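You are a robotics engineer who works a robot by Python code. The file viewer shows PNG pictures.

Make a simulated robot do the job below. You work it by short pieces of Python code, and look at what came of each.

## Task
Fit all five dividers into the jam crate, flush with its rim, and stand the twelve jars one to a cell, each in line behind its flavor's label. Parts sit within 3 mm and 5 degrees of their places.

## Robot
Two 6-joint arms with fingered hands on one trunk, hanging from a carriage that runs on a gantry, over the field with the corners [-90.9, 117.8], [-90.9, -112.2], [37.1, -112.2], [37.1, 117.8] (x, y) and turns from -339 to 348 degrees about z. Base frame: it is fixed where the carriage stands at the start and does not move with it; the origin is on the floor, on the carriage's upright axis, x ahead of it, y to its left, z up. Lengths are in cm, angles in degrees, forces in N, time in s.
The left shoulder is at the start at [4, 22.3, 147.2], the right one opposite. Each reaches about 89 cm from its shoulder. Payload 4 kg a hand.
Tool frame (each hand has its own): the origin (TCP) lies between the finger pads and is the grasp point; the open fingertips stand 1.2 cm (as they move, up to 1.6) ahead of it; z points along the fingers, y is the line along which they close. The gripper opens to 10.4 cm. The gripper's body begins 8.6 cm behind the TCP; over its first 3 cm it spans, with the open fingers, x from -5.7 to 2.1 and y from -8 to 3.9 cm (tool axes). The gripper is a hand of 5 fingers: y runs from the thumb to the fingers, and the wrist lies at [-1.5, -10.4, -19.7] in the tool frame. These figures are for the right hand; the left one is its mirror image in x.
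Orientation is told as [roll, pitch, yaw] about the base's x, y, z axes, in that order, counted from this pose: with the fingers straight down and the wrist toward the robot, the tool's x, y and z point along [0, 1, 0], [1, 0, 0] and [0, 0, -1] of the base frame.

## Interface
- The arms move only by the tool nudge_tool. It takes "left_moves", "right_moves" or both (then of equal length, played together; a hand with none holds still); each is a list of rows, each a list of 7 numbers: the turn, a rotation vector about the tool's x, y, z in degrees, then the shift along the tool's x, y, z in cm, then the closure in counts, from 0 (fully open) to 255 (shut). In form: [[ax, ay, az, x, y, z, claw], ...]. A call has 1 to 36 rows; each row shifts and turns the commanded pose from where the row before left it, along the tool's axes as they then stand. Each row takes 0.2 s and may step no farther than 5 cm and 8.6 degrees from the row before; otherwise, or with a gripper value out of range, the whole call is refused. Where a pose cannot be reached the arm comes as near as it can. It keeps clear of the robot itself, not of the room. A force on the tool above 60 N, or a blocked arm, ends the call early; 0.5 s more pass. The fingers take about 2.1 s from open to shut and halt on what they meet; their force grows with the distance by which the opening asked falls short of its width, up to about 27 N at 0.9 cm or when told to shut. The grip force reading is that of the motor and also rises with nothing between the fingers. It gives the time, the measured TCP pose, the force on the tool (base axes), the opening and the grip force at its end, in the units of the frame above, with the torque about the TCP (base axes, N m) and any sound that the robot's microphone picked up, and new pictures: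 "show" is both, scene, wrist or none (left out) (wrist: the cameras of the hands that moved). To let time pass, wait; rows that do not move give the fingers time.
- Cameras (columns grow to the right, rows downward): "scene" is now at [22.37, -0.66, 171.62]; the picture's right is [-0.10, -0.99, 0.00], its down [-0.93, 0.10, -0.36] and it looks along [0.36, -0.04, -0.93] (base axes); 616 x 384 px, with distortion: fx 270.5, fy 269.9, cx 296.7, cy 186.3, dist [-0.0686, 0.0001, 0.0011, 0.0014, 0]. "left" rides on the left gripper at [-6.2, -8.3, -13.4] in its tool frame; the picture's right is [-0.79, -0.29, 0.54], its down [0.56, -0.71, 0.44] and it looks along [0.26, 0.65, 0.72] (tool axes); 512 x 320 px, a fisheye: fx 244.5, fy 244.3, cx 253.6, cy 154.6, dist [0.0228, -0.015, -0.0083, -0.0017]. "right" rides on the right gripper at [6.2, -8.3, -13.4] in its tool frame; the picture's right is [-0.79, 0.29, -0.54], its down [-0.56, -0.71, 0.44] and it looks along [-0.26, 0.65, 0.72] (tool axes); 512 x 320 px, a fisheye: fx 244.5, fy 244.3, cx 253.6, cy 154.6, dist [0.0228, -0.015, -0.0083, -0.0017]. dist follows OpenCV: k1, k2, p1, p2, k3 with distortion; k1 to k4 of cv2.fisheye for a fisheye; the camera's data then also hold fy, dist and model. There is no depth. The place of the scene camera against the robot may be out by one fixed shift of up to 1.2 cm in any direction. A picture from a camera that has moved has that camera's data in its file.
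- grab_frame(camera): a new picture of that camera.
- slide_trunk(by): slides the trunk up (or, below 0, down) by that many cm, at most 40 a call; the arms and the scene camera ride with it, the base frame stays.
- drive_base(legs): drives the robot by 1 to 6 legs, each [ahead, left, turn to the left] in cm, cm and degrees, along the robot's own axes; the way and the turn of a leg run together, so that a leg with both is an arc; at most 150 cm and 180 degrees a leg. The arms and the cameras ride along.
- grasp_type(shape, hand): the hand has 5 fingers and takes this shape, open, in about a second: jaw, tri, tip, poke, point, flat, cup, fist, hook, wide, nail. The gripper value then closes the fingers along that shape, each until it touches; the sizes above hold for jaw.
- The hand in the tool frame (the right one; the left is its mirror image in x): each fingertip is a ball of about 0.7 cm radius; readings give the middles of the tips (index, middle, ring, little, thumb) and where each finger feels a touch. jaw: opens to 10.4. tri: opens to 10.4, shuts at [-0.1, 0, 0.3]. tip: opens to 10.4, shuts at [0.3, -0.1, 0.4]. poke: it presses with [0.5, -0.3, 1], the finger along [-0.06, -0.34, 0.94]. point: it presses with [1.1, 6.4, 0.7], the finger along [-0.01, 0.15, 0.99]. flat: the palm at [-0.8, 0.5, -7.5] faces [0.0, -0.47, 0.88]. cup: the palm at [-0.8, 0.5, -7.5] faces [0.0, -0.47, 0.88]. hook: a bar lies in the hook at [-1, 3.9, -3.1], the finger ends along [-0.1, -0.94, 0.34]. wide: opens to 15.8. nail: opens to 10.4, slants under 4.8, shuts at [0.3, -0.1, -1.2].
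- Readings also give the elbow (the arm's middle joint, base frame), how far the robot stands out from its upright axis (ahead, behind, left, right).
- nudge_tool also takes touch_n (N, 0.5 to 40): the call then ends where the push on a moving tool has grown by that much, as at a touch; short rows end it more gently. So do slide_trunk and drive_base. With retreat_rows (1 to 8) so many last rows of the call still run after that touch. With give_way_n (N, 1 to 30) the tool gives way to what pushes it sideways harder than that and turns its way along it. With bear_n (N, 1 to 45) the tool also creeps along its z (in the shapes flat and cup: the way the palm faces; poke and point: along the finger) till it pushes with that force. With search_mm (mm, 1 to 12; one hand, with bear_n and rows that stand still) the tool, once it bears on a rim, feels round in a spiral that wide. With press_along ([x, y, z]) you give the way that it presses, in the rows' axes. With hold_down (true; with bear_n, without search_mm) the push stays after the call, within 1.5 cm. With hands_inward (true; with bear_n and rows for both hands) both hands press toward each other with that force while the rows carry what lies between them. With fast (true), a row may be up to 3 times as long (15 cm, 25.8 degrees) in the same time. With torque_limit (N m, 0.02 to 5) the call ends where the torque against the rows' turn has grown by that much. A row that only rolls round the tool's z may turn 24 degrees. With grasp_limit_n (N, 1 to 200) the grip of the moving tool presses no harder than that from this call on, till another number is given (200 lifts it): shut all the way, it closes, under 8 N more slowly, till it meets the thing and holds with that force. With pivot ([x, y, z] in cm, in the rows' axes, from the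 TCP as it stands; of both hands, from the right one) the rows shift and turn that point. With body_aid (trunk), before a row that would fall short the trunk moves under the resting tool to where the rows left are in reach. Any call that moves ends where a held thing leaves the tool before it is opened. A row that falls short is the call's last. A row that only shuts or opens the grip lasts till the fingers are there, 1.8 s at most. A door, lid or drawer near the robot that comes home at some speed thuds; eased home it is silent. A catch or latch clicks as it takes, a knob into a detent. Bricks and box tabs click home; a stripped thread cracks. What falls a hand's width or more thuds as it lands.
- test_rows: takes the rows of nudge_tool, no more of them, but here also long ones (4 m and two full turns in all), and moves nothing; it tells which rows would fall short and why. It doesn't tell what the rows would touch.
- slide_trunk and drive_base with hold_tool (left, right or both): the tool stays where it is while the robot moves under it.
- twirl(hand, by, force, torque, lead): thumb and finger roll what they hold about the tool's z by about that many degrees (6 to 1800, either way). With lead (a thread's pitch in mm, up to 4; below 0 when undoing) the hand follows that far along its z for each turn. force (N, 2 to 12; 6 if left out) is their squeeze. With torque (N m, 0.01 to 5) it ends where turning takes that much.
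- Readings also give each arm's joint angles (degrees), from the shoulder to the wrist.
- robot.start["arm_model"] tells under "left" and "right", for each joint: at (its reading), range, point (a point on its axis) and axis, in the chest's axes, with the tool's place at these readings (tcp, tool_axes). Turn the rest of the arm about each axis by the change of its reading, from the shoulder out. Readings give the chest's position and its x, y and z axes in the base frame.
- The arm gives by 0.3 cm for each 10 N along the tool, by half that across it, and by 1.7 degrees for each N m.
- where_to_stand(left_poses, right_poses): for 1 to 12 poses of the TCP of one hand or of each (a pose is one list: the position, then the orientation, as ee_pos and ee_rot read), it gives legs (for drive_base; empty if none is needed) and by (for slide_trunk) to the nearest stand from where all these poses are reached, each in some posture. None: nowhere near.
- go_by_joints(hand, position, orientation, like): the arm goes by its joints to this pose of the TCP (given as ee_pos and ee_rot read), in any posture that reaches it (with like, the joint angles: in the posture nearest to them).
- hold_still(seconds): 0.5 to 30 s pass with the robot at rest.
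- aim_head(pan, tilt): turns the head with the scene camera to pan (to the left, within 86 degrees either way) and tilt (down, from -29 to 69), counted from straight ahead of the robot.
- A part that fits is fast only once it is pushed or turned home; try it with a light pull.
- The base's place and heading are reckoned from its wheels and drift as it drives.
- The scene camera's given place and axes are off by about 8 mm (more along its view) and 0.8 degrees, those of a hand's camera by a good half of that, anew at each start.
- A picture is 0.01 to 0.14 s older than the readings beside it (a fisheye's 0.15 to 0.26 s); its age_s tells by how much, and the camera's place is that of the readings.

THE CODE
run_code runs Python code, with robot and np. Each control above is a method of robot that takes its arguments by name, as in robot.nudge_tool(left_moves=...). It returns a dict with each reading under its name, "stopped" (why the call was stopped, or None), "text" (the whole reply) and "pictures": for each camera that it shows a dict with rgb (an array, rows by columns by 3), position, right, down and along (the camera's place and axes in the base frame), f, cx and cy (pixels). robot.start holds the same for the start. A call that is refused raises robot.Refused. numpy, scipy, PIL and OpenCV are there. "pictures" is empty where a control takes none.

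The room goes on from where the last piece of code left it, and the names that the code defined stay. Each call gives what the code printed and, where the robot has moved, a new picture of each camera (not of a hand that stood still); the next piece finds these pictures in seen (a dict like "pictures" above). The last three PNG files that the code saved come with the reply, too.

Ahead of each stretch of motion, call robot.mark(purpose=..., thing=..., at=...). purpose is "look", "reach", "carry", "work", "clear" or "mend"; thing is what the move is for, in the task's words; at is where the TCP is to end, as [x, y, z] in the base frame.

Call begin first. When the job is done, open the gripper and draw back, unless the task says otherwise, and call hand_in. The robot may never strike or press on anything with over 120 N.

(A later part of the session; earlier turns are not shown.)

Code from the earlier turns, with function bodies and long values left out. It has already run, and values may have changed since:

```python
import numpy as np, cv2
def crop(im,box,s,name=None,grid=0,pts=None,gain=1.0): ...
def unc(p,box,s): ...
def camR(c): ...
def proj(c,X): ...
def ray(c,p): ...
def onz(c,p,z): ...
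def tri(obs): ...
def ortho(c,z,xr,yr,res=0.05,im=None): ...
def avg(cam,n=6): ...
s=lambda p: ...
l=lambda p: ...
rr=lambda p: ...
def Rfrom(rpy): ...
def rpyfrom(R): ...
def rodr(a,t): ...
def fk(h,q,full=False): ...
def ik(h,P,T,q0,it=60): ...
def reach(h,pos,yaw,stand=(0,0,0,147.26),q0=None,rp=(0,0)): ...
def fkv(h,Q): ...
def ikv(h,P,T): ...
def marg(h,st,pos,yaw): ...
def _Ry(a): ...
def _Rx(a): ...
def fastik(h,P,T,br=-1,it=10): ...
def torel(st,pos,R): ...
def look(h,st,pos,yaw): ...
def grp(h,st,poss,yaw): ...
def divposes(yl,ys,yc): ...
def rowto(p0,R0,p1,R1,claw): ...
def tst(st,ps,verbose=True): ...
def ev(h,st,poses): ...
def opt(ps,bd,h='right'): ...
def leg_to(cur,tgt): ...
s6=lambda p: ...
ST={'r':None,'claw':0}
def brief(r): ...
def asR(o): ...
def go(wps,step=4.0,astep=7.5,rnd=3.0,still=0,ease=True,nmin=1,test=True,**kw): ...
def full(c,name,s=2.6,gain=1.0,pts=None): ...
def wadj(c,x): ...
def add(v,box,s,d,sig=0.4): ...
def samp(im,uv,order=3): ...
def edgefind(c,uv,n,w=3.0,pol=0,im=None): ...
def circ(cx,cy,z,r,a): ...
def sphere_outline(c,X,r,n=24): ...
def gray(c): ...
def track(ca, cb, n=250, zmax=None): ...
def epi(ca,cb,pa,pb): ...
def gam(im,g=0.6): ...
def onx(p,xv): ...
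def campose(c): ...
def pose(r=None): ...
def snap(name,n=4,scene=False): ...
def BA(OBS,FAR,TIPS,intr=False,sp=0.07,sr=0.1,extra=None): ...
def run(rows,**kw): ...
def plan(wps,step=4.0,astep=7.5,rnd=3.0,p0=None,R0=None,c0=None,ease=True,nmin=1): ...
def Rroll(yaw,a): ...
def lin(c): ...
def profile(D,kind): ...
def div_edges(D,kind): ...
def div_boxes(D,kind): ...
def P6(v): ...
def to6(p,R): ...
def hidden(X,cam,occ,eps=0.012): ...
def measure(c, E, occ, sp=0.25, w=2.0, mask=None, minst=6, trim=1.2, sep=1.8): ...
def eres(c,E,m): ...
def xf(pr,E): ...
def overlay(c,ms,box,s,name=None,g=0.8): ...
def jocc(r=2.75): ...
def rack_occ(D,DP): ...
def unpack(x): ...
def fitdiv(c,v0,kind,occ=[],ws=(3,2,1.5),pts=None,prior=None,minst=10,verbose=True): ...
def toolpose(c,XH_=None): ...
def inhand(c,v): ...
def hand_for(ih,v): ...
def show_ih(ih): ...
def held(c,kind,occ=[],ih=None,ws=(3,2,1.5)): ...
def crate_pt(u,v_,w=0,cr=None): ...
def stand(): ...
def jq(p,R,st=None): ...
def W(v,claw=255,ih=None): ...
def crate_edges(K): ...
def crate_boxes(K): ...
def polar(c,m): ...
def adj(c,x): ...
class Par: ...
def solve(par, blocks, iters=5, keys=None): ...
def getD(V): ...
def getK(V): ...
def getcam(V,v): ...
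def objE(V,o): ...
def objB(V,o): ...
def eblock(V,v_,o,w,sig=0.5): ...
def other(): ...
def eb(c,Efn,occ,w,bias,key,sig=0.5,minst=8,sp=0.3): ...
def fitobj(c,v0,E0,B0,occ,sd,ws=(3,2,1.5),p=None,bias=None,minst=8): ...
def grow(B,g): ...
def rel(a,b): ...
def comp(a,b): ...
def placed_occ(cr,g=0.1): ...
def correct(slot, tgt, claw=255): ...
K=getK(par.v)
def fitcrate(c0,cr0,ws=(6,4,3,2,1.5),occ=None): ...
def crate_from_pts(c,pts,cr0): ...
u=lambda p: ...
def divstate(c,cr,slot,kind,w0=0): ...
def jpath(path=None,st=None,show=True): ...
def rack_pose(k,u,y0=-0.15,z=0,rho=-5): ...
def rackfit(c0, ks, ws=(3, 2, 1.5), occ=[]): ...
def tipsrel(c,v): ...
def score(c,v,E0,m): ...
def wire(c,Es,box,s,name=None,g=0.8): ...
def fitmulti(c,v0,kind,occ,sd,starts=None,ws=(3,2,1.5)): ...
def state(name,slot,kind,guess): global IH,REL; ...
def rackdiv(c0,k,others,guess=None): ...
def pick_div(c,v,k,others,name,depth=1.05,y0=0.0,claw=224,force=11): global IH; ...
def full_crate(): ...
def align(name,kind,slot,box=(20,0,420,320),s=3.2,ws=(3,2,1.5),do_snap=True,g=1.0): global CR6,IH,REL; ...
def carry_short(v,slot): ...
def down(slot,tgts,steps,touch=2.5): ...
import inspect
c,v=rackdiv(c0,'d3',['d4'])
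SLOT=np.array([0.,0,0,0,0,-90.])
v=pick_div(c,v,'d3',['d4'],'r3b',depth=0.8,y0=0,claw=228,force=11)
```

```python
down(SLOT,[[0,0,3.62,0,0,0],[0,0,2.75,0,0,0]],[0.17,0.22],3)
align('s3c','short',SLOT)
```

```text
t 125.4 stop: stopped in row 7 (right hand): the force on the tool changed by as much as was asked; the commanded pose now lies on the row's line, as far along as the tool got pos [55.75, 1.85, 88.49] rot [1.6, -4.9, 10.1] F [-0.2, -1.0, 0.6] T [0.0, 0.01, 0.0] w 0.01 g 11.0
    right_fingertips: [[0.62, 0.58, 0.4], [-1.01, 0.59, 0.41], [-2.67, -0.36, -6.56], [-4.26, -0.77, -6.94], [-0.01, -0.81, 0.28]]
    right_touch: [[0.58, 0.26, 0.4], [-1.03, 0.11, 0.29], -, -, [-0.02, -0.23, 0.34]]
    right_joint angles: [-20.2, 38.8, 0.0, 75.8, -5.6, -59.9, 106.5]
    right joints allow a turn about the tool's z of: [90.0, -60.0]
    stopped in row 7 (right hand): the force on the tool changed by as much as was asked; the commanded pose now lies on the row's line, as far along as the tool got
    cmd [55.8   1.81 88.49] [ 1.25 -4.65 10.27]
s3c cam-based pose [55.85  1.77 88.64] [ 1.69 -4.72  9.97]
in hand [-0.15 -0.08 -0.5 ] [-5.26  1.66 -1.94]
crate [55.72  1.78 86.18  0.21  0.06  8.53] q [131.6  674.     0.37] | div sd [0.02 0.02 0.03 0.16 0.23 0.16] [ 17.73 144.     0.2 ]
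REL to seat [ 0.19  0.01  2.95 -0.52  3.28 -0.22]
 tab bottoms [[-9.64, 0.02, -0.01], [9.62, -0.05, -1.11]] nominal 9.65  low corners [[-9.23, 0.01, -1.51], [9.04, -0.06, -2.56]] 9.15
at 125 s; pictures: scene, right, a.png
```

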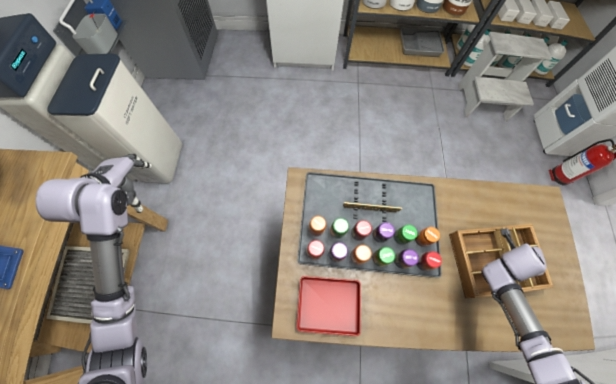

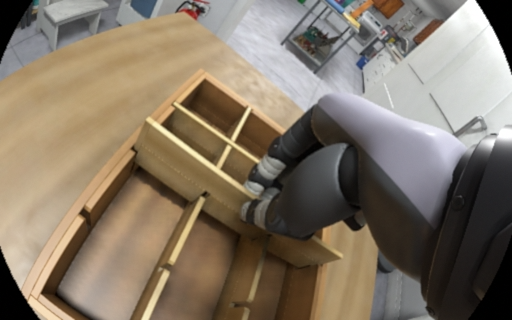

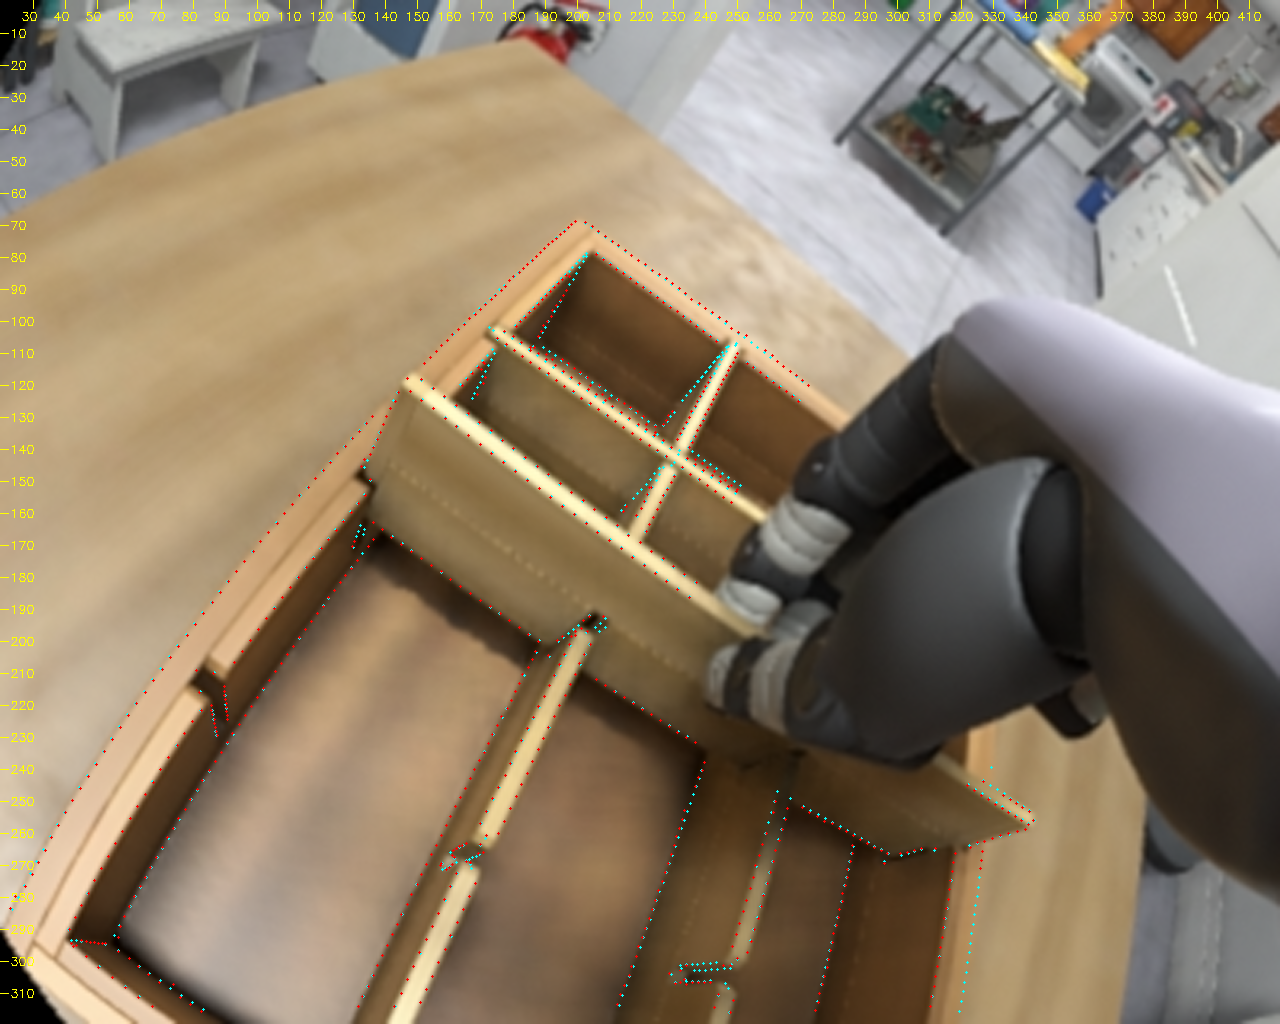

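```python
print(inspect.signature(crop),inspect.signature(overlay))
from PIL import Image
def zoom(c,box,s,name,g=1.0):
    im=np.asarray(c['rgb']).astype(float); x0,y0,x1,y1=box
    a=im[y0:y1,x0:x1]; a=255*(np.clip(a,0,255)/255)**g
    Image.fromarray(a.astype(np.uint8)).resize(((x1-x0)*s,(y1-y0)*s),Image.BICUBIC).save(name)
zoom(s3c,(110,110,180,180),14,'a.png',0.7); zoom(s3b,(110,115,180,185),14,'b.png',0.7); zoom(s3c,(280,215,360,295),12,'c.png',0.7)
```

```text
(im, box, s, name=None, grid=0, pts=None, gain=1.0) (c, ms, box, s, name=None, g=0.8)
at 125 s; pictures: a.png, b.png, c.png
```

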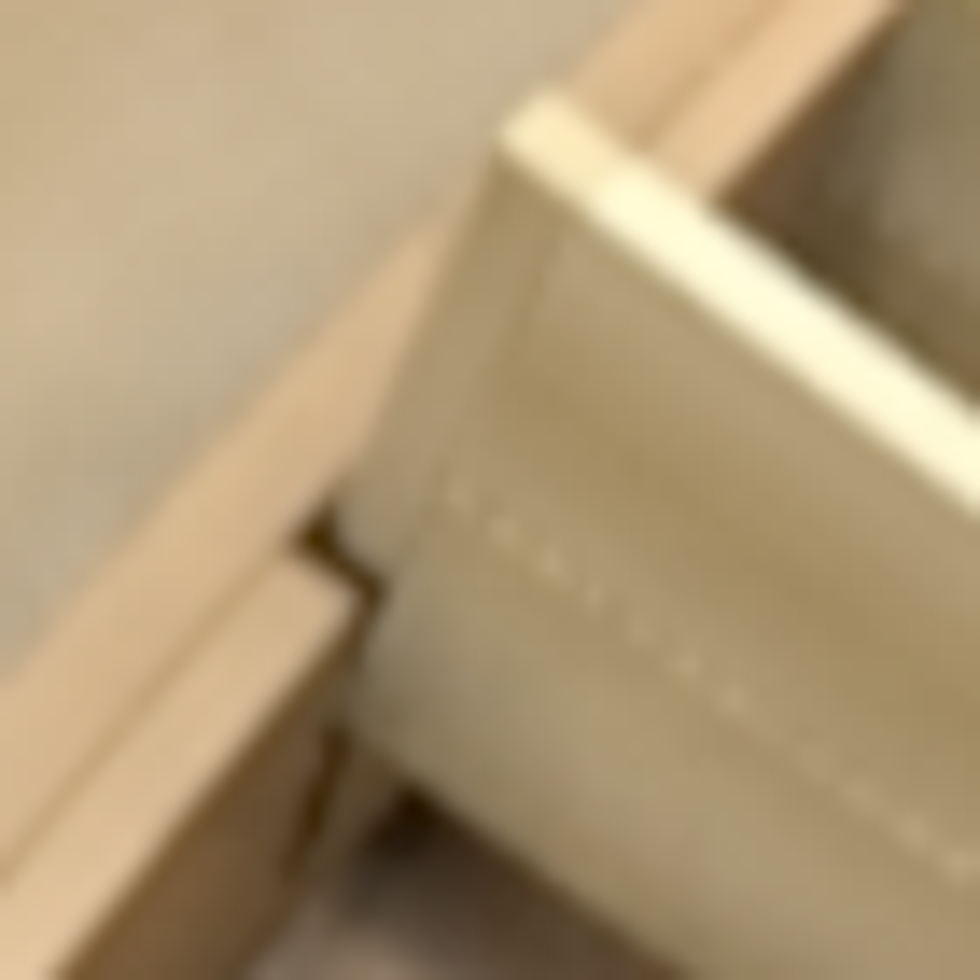

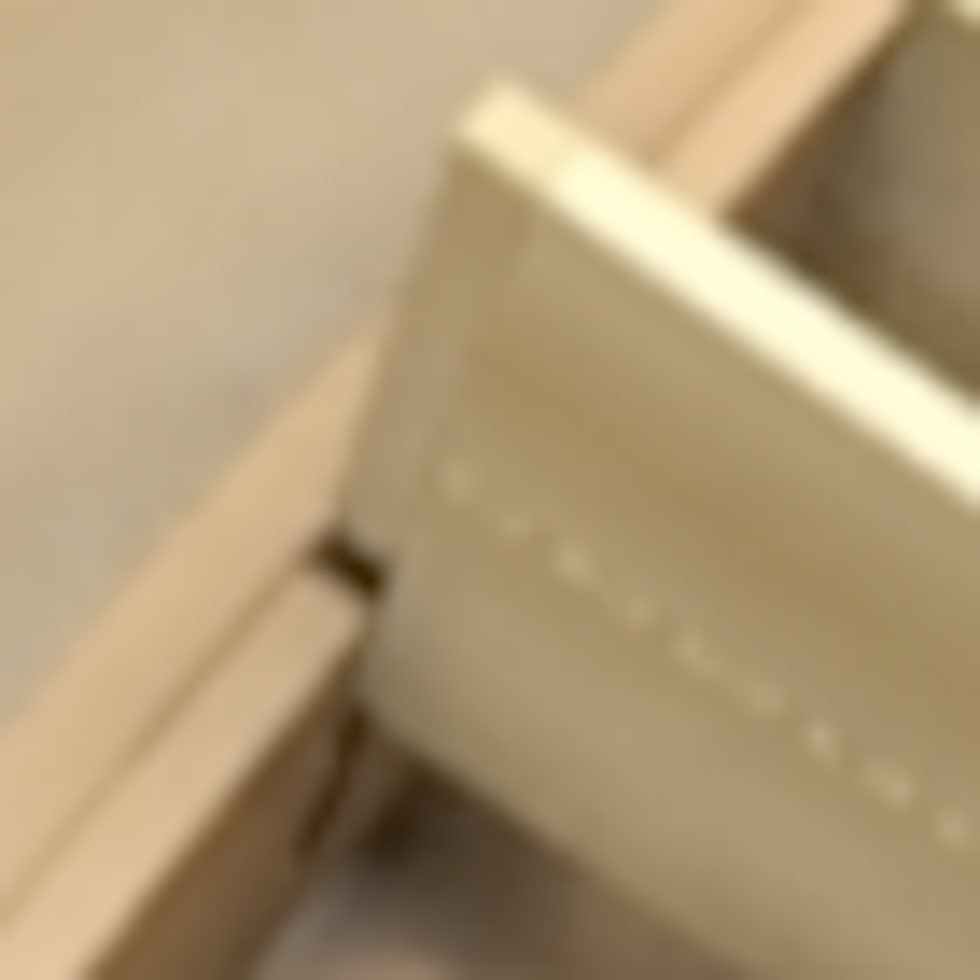

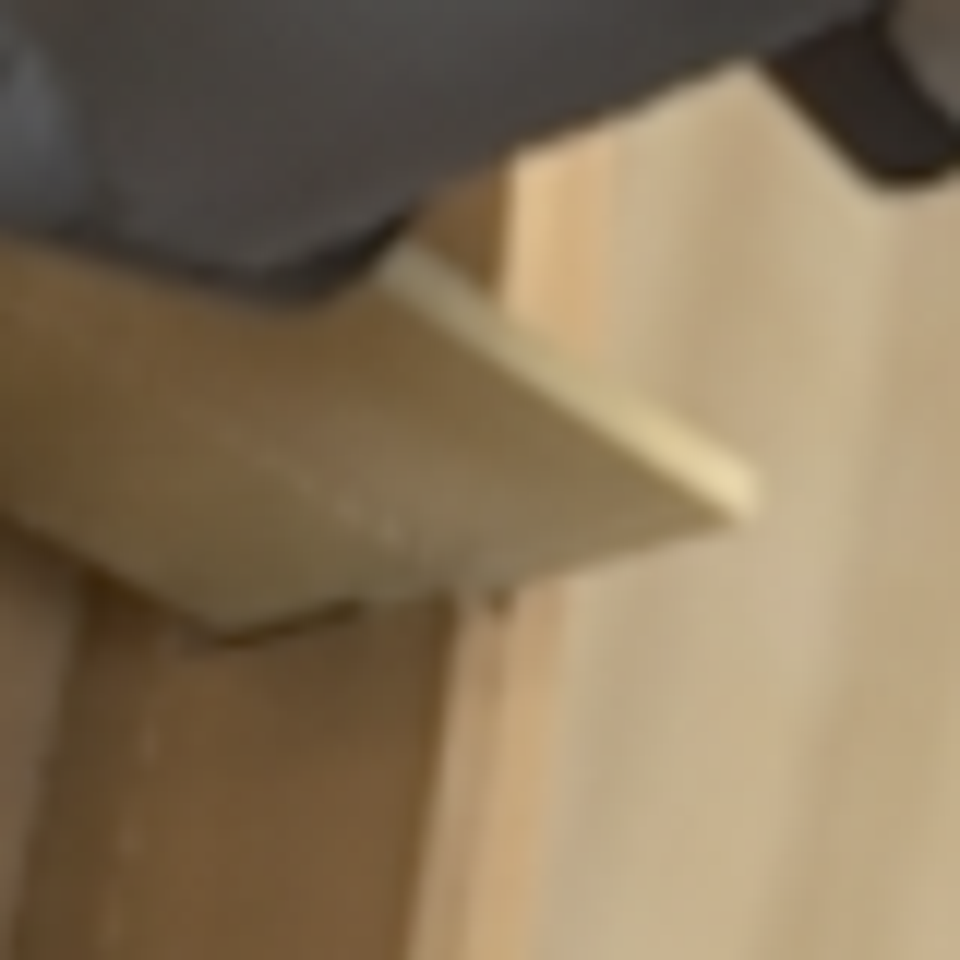

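```python
print(K)
robot.mark(purpose='mend',thing='short divider',at=[float(a) for a in ST['cmd'][0]])
down(SLOT,[[0.12,-0.06,3.1,0,2.6,0.45],[0.06,-0.06,3.05,0,1.6,0.45]],[0.15,0.15],3)
align('s3d','short',SLOT); zoom(s3d,(110,110,180,180),14,'b.png',0.7)
```

```text
{'a': np.float64(12.381356357306421), 'b': np.float64(9.258569847114126), 'w': np.float64(1.1464892836414566), 'p': np.float64(6.278656357686618), 'gw': np.float64(0.48652862009979536), 'gd': np.float64(0.5165356810103738), 'c': 0.14, 'gz': 3.5, 'Hi': np.float64(5.040703879550392), 'Ho': np.float64(5.496557378300803)}
t 126.7 stop: None pos [55.69, 1.98, 88.78] rot [0.0, -5.0, 10.8] F [-0.3, 0.1, -0.3] T [-0.04, -0.02, 0.0] w 0.01 g 10.9
    right_mean force: [-0.31, -1.32, 0.1]
    right_fingertips: [[0.62, 0.58, 0.4], [-1.01, 0.59, 0.41], [-2.67, -0.36, -6.56], [-4.26, -0.77, -6.94], [-0.01, -0.81, 0.28]]
    right_touch: [[0.61, 0.23, 0.42], [-1.05, 0.05, 0.28], -, -, [-0.02, -0.19, 0.28]]
    right_joint angles: [-19.2, 38.6, 0.0, 75.7, -5.6, -61.5, 104.2]
    right joints allow a turn about the tool's z of: [90.0, -60.0]
    cmd [55.71  1.91 88.59] [-0.46 -5.12 11.06]
s3d cam-based pose [55.85  2.   88.75] [-0.08 -5.   10.69]
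in hand [-0.14 -0.07 -0.48] [-4.88  1.87 -2.41]
crate [55.78  1.91 86.1   0.15  0.06  8.62] q [152.23 674.     0.37] | div sd [0.02 0.02 0.03 0.16 0.21 0.16] [ 14.36 146.     0.21]
REL to seat [ 0.06 -0.03  3.13  0.18  1.85 -0.18]
 tab bottoms [[-9.69, 0.01, -0.08], [9.59, -0.05, -0.7]] nominal 9.65  low corners [[-9.25, 0.01, -1.57], [9.05, -0.04, -2.16]] 9.15
at 127 s; pictures: scene, a.png, b.png
```

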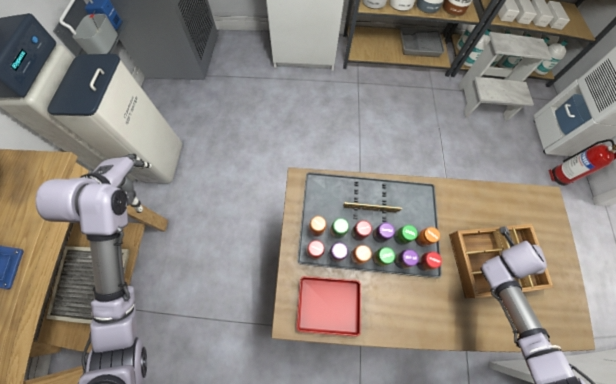

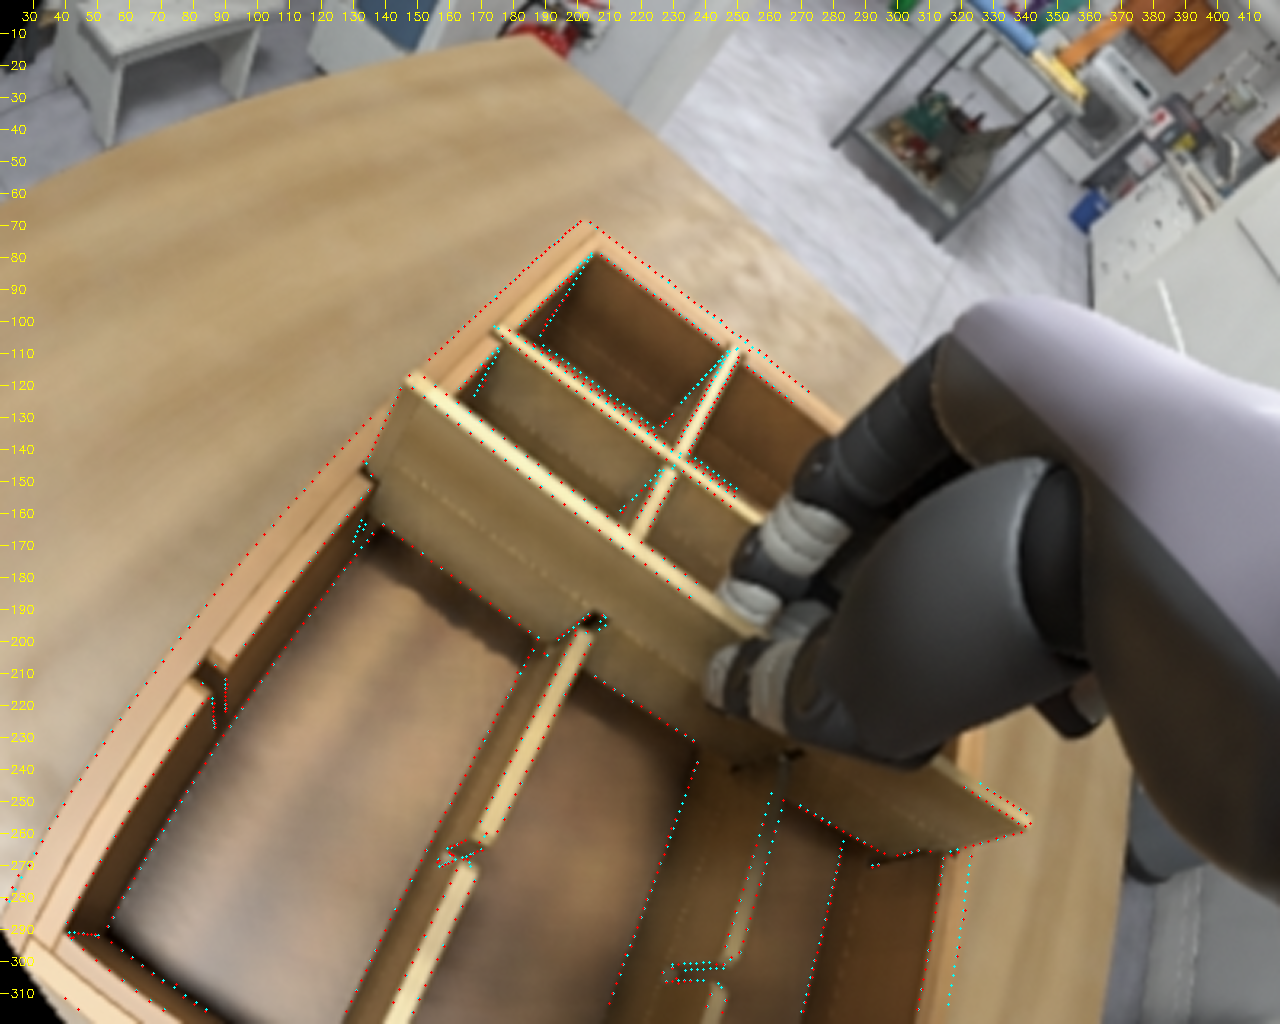

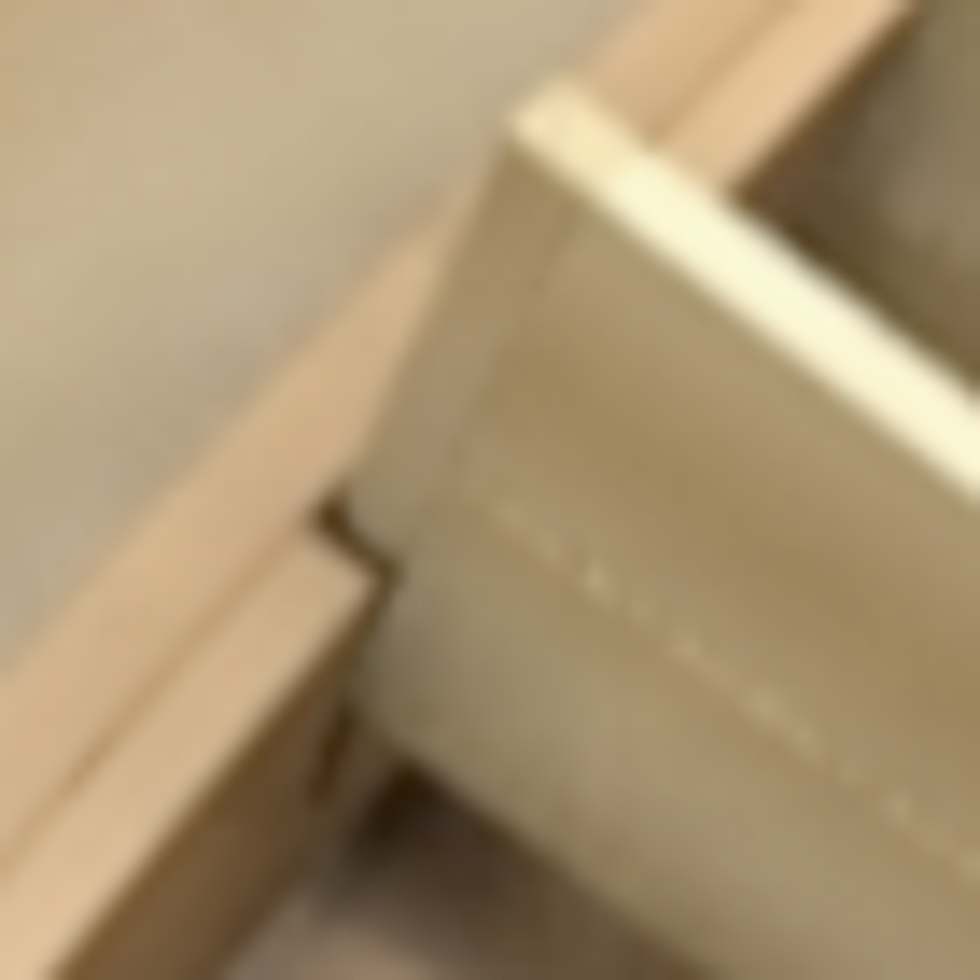

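```python
down(SLOT,[[0.17,-0.03,3.13,0,1.2,-0.2],[0.11,-0.03,3.0,0,-0.2,-0.2]],[0.1,0.1],3)
align('s3e','short',SLOT); zoom(s3e,(110,110,180,180),14,'b.png',0.7)
```

```text
t 128.1 stop: None pos [55.72, 1.9, 88.54] rot [-2.3, -4.7, 11.0] F [-0.2, 0.5, 0.8] T [0.02, 0.03, 0.01] w 0.01 g 11.5
    right_mean force: [-0.34, 0.13, -0.75]
    right_fingertips: [[0.62, 0.58, 0.4], [-1.01, 0.59, 0.41], [-2.67, -0.36, -6.56], [-4.26, -0.77, -6.94], [-0.01, -0.81, 0.28]]
    right_touch: [[0.54, 0.13, 0.37], [-1.07, 0.06, 0.23], -, -, [-0.03, -0.17, 0.3]]
    right_joint angles: [-17.6, 38.1, 0.0, 74.7, -5.2, -63.1, 101.5]
    right joints allow a turn about the tool's z of: [80.0, -60.0]
    cmd [55.72  1.85 88.46] [-2.5  -4.84 11.22]
s3e cam-based pose [55.75  1.93 88.7 ] [-2.27 -4.7  10.98]
in hand [-0.14 -0.12 -0.53] [-4.64  1.43 -2.04]
crate [55.76  1.81 86.18  0.01  0.09  8.66] q [126.95 623.     0.32] | div sd [0.03 0.02 0.03 0.16 0.23 0.17] [ 16.09 146.     0.2 ]
REL to seat [ 0.01 -0.15  3.04  0.23 -0.68  0.22]
 tab bottoms [[-9.59, -0.17, -0.59], [9.7, -0.1, -0.36]] nominal 9.65  low corners [[-9.08, -0.16, -2.06], [9.22, -0.09, -1.84]] 9.15
at 128 s; pictures: scene, a.png, b.png
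```

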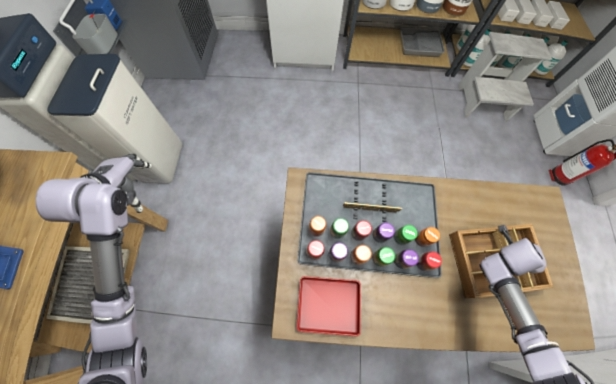

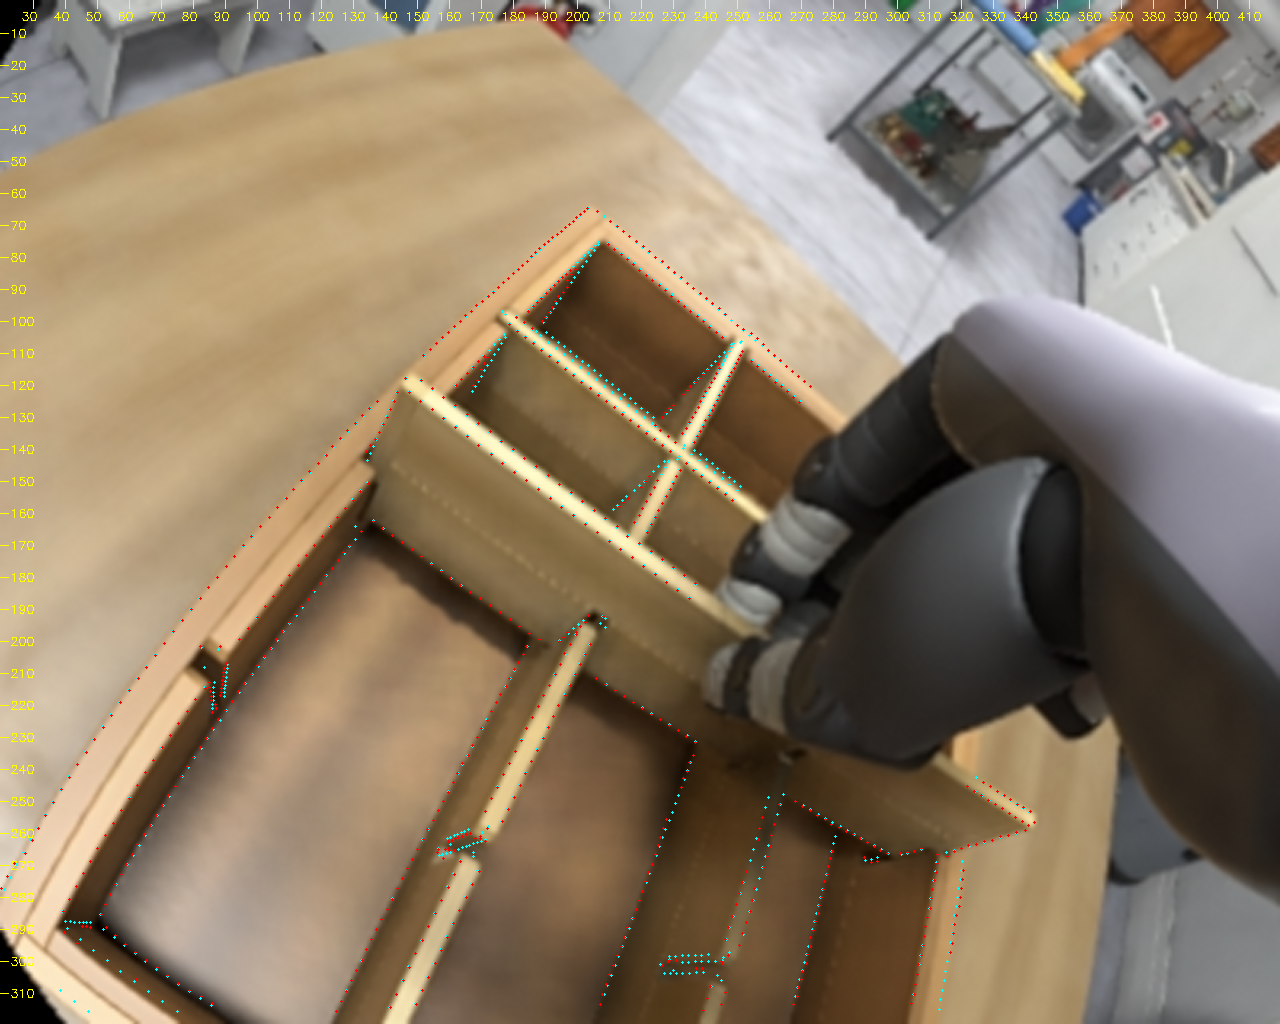

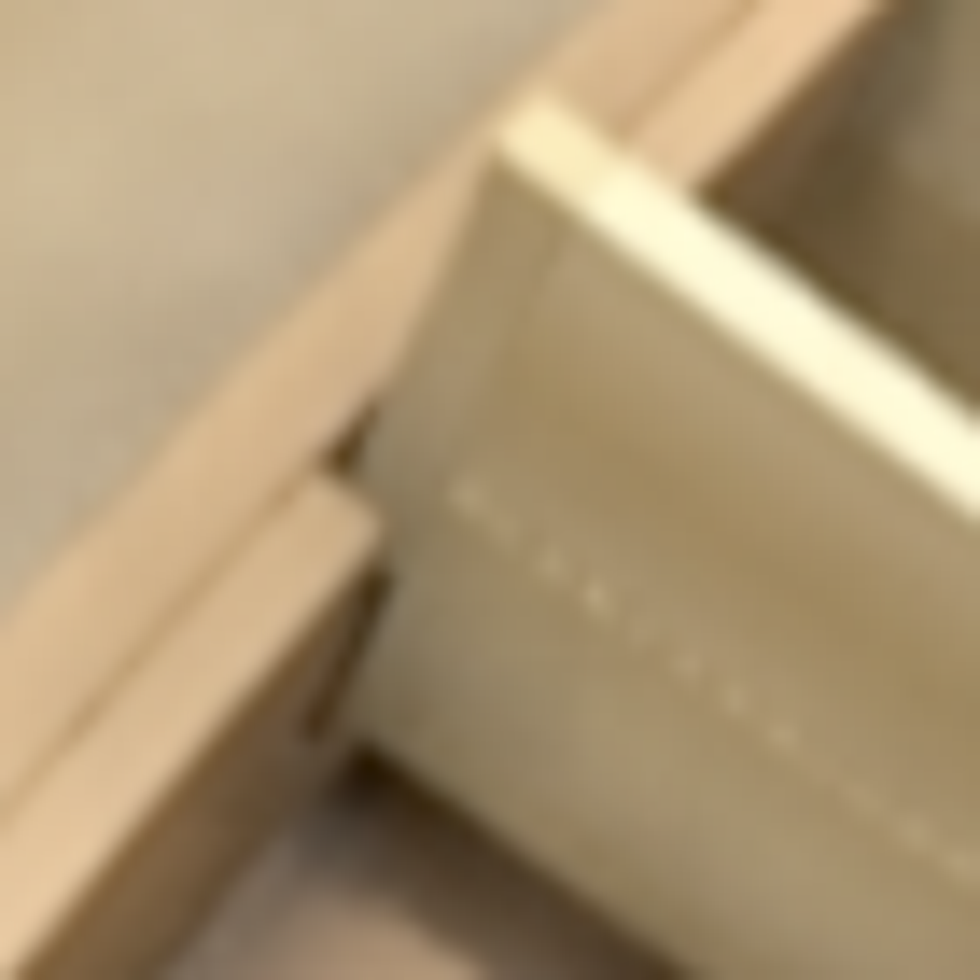

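```python
robot.mark(purpose='carry',thing='short divider',at=[float(a) for a in crate_pt(*SLOT[:2],-0.5)])
down(SLOT,[[0.02,-0.08,2.7,0,-0.1,0.1],[0.02,-0.08,1.75,0,-0.1,0.1]],[0.18,0.22],4)
align('s3f','short',SLOT)
```

```text
t 130.5 stop: None pos [55.7, 1.89, 87.33] rot [-1.8, -4.8, 10.9] F [0.0, 1.2, -0.7] T [0.0, -0.01, 0.01] w 0.01 g 11.0
    right_mean force: [-0.04, 0.74, 0.4]
    right_fingertips: [[0.62, 0.58, 0.4], [-1.01, 0.59, 0.41], [-2.67, -0.36, -6.56], [-4.26, -0.77, -6.94], [-0.01, -0.81, 0.28]]
    right_touch: [[0.57, 0.19, 0.41], [-1.02, 0.09, 0.35], -, -, [0.04, -0.19, 0.3]]
    right_joint angles: [-16.4, 36.6, 0.0, 71.6, -7.0, -60.6, 101.9]
    right joints allow a turn about the tool's z of: [80.0, -60.0]
    cmd [55.79  1.85 87.17] [-1.91 -4.64 11.05]
s3f cam-based pose [55.75  1.87 87.35] [-1.73 -4.92 10.98]
in hand [-0.11 -0.11 -0.52] [-4.29  1.37 -2.04]
crate [55.7   1.76 86.15  0.28  0.03  8.67] q [ 87.68 666.     0.26] | div sd [0.03 0.03 0.04 0.18 0.28 0.21] [ 11.46 126.     0.21]
REL to seat [-0.01 -0.09  1.72  0.72 -0.46  0.25]
 tab bottoms [[-9.63, -0.09, -1.88], [9.66, -0.0, -1.72]] nominal 9.65  low corners [[-9.12, -0.07, -3.35], [9.18, 0.01, -3.2]] 9.15
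at 131 s; pictures: scene, right, a.png
```

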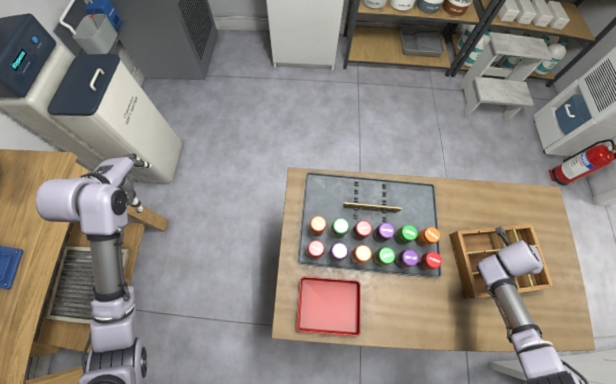

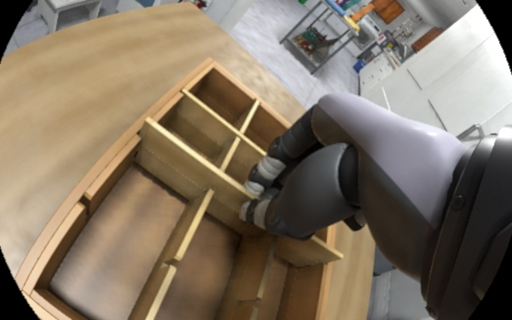

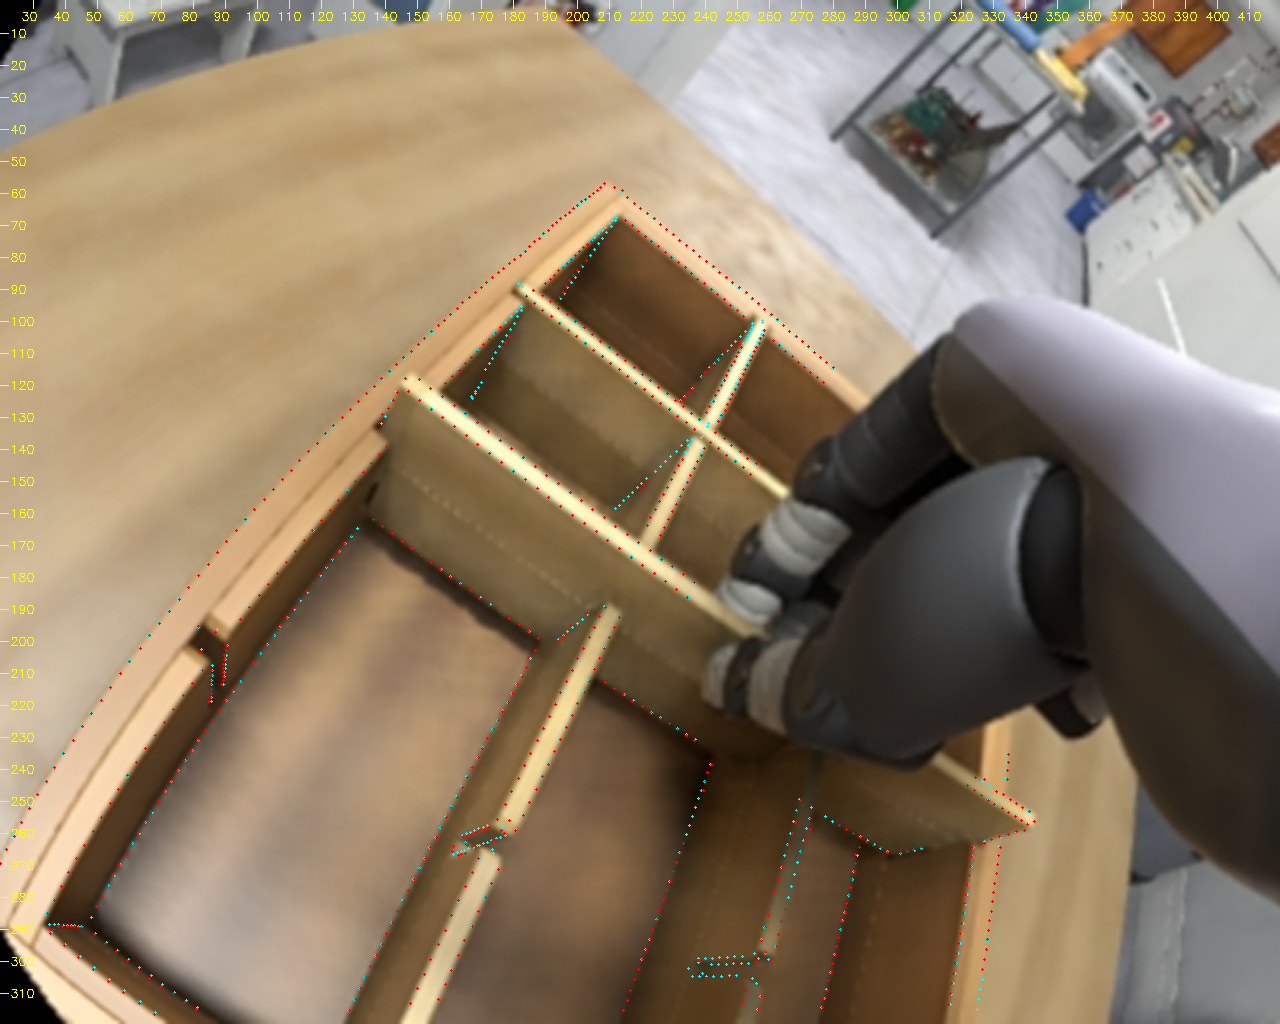

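```python
robot.mark(purpose='work',thing='short divider',at=[float(a) for a in crate_pt(*SLOT[:2],-0.6)])
down(SLOT,[[-0.05,-0.08,1.0,0.4,-0.15,0.2],[-0.05,-0.08,0.3,0.4,-0.15,0.2],[-0.05,-0.08,-0.3,0.4,-0.15,0.2]],[0.23,0.35,0.16],4.5)
align('s3g','short',SLOT)
```

```text
t 132.2 stop: stopped in row 6 (right hand): the force on the tool changed by as much as was asked; the commanded pose now lies on the row's line, as far along as the tool got pos [55.76, 1.97, 86.56] rot [-1.2, -4.3, 10.9] F [-1.4, 2.0, 1.9] T [-0.01, 0.0, -0.02] w 0.01 g 10.8
    right_fingertips: [[0.62, 0.58, 0.4], [-1.01, 0.59, 0.41], [-2.67, -0.36, -6.56], [-4.26, -0.77, -6.94], [-0.01, -0.81, 0.28]]
    right_touch: [[0.69, 0.19, 0.27], [-0.94, 0.11, 0.3], -, -, [0.06, -0.31, 0.26]]
    right_joint angles: [-15.7, 36.1, 0.0, 69.8, -7.2, -58.9, 101.9]
    right joints allow a turn about the tool's z of: [80.0, -60.0]
    stopped in row 6 (right hand): the force on the tool changed by as much as was asked; the commanded pose now lies on the row's line, as far along as the tool got
    cmd [55.79  1.89 86.56] [-1.63 -4.37 10.99]
s3g cam-based pose [55.82  1.97 86.76] [-1.1  -4.37 10.87]
in hand [-0.02 -0.13 -0.53] [-4.14 -1.3  -2.09]
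crate [55.74  1.77 86.19  0.05  0.01  8.62] q [129.37 695.     0.42] | div sd [0.03 0.02 0.04 0.18 0.27 0.2 ] [ 14.96 114.     0.21]
REL to seat [-0.17 -0.06  1.09  0.27 -2.28 -0.03]
 tab bottoms [[-9.67, -0.03, -2.81], [9.6, -0.04, -2.04]] nominal 9.65  low corners [[-9.12, -0.03, -4.26], [9.17, -0.04, -3.53]] 9.15
at 132 s; pictures: scene, right, a.png
```

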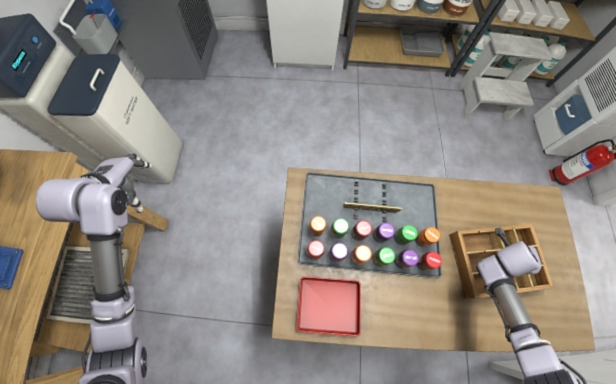

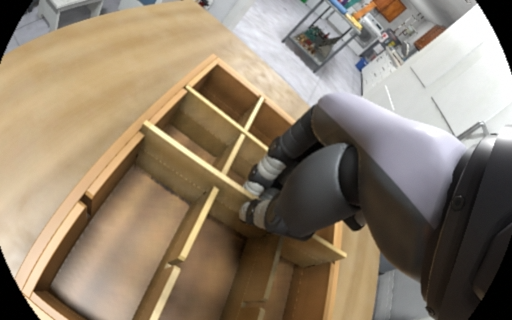

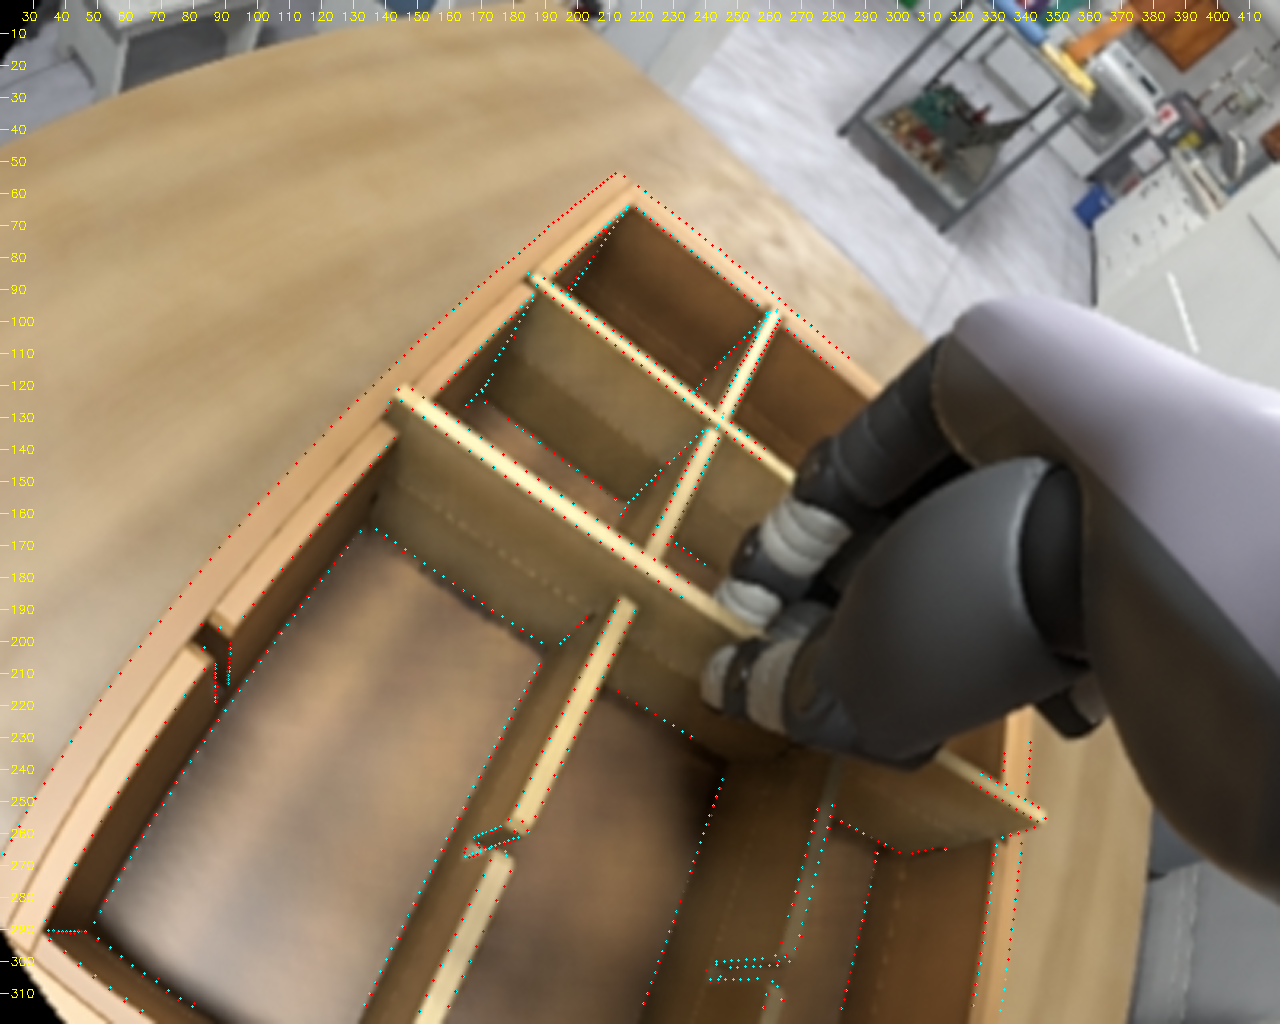

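```python
robot.mark(purpose='mend',thing='short divider',at=[float(a) for a in ST['cmd'][0]+[0,0.05,0.3]])
down(SLOT,[[-0.17,-0.11,1.36,0.3,-0.9,0]],[0.12],6)
align('s3h','short',SLOT)
```

```text
t 134.0 stop: None pos [55.72, 2.02, 86.87] rot [0.0, -4.4, 10.6] F [0.2, 0.1, -0.5] T [-0.02, 0.04, -0.03] w 0.01 g 11.2
    right_mean force: [-0.6, 1.03, 0.32]
    right_fingertips: [[0.62, 0.58, 0.4], [-1.01, 0.59, 0.41], [-2.67, -0.36, -6.56], [-4.26, -0.77, -6.94], [-0.01, -0.81, 0.28]]
    right_touch: [[0.58, 0.21, 0.42], [-1.07, 0.16, 0.31], -, -, [-0.02, -0.27, 0.33]]
    right_joint angles: [-16.5, 36.4, 0.0, 70.6, -7.1, -58.3, 103.3]
    right joints allow a turn about the tool's z of: [80.0, -60.0]
    cmd [55.73  1.89 86.82] [-0.25 -4.45 10.91]
s3h cam-based pose [55.88  1.82 86.82] [ 0.03 -4.4  10.6 ]
in hand [-0.08 -0.12 -0.5 ] [-4.06 -1.48 -1.91]
crate [55.79  1.64 86.08  0.04 -0.01  8.62] q [134.69 696.     0.47] | div sd [0.03 0.04 0.04 0.18 0.32 0.24] [  8.96 117.     0.27]
REL to seat [-0.08 -0.04  1.23  0.33 -1.34 -0.04]
 tab bottoms [[-9.64, -0.01, -2.51], [9.65, -0.03, -2.06]] nominal 9.65  low corners [[-9.11, -0.01, -3.97], [9.19, -0.02, -3.55]] 9.15
at 134 s; pictures: scene, a.png
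```

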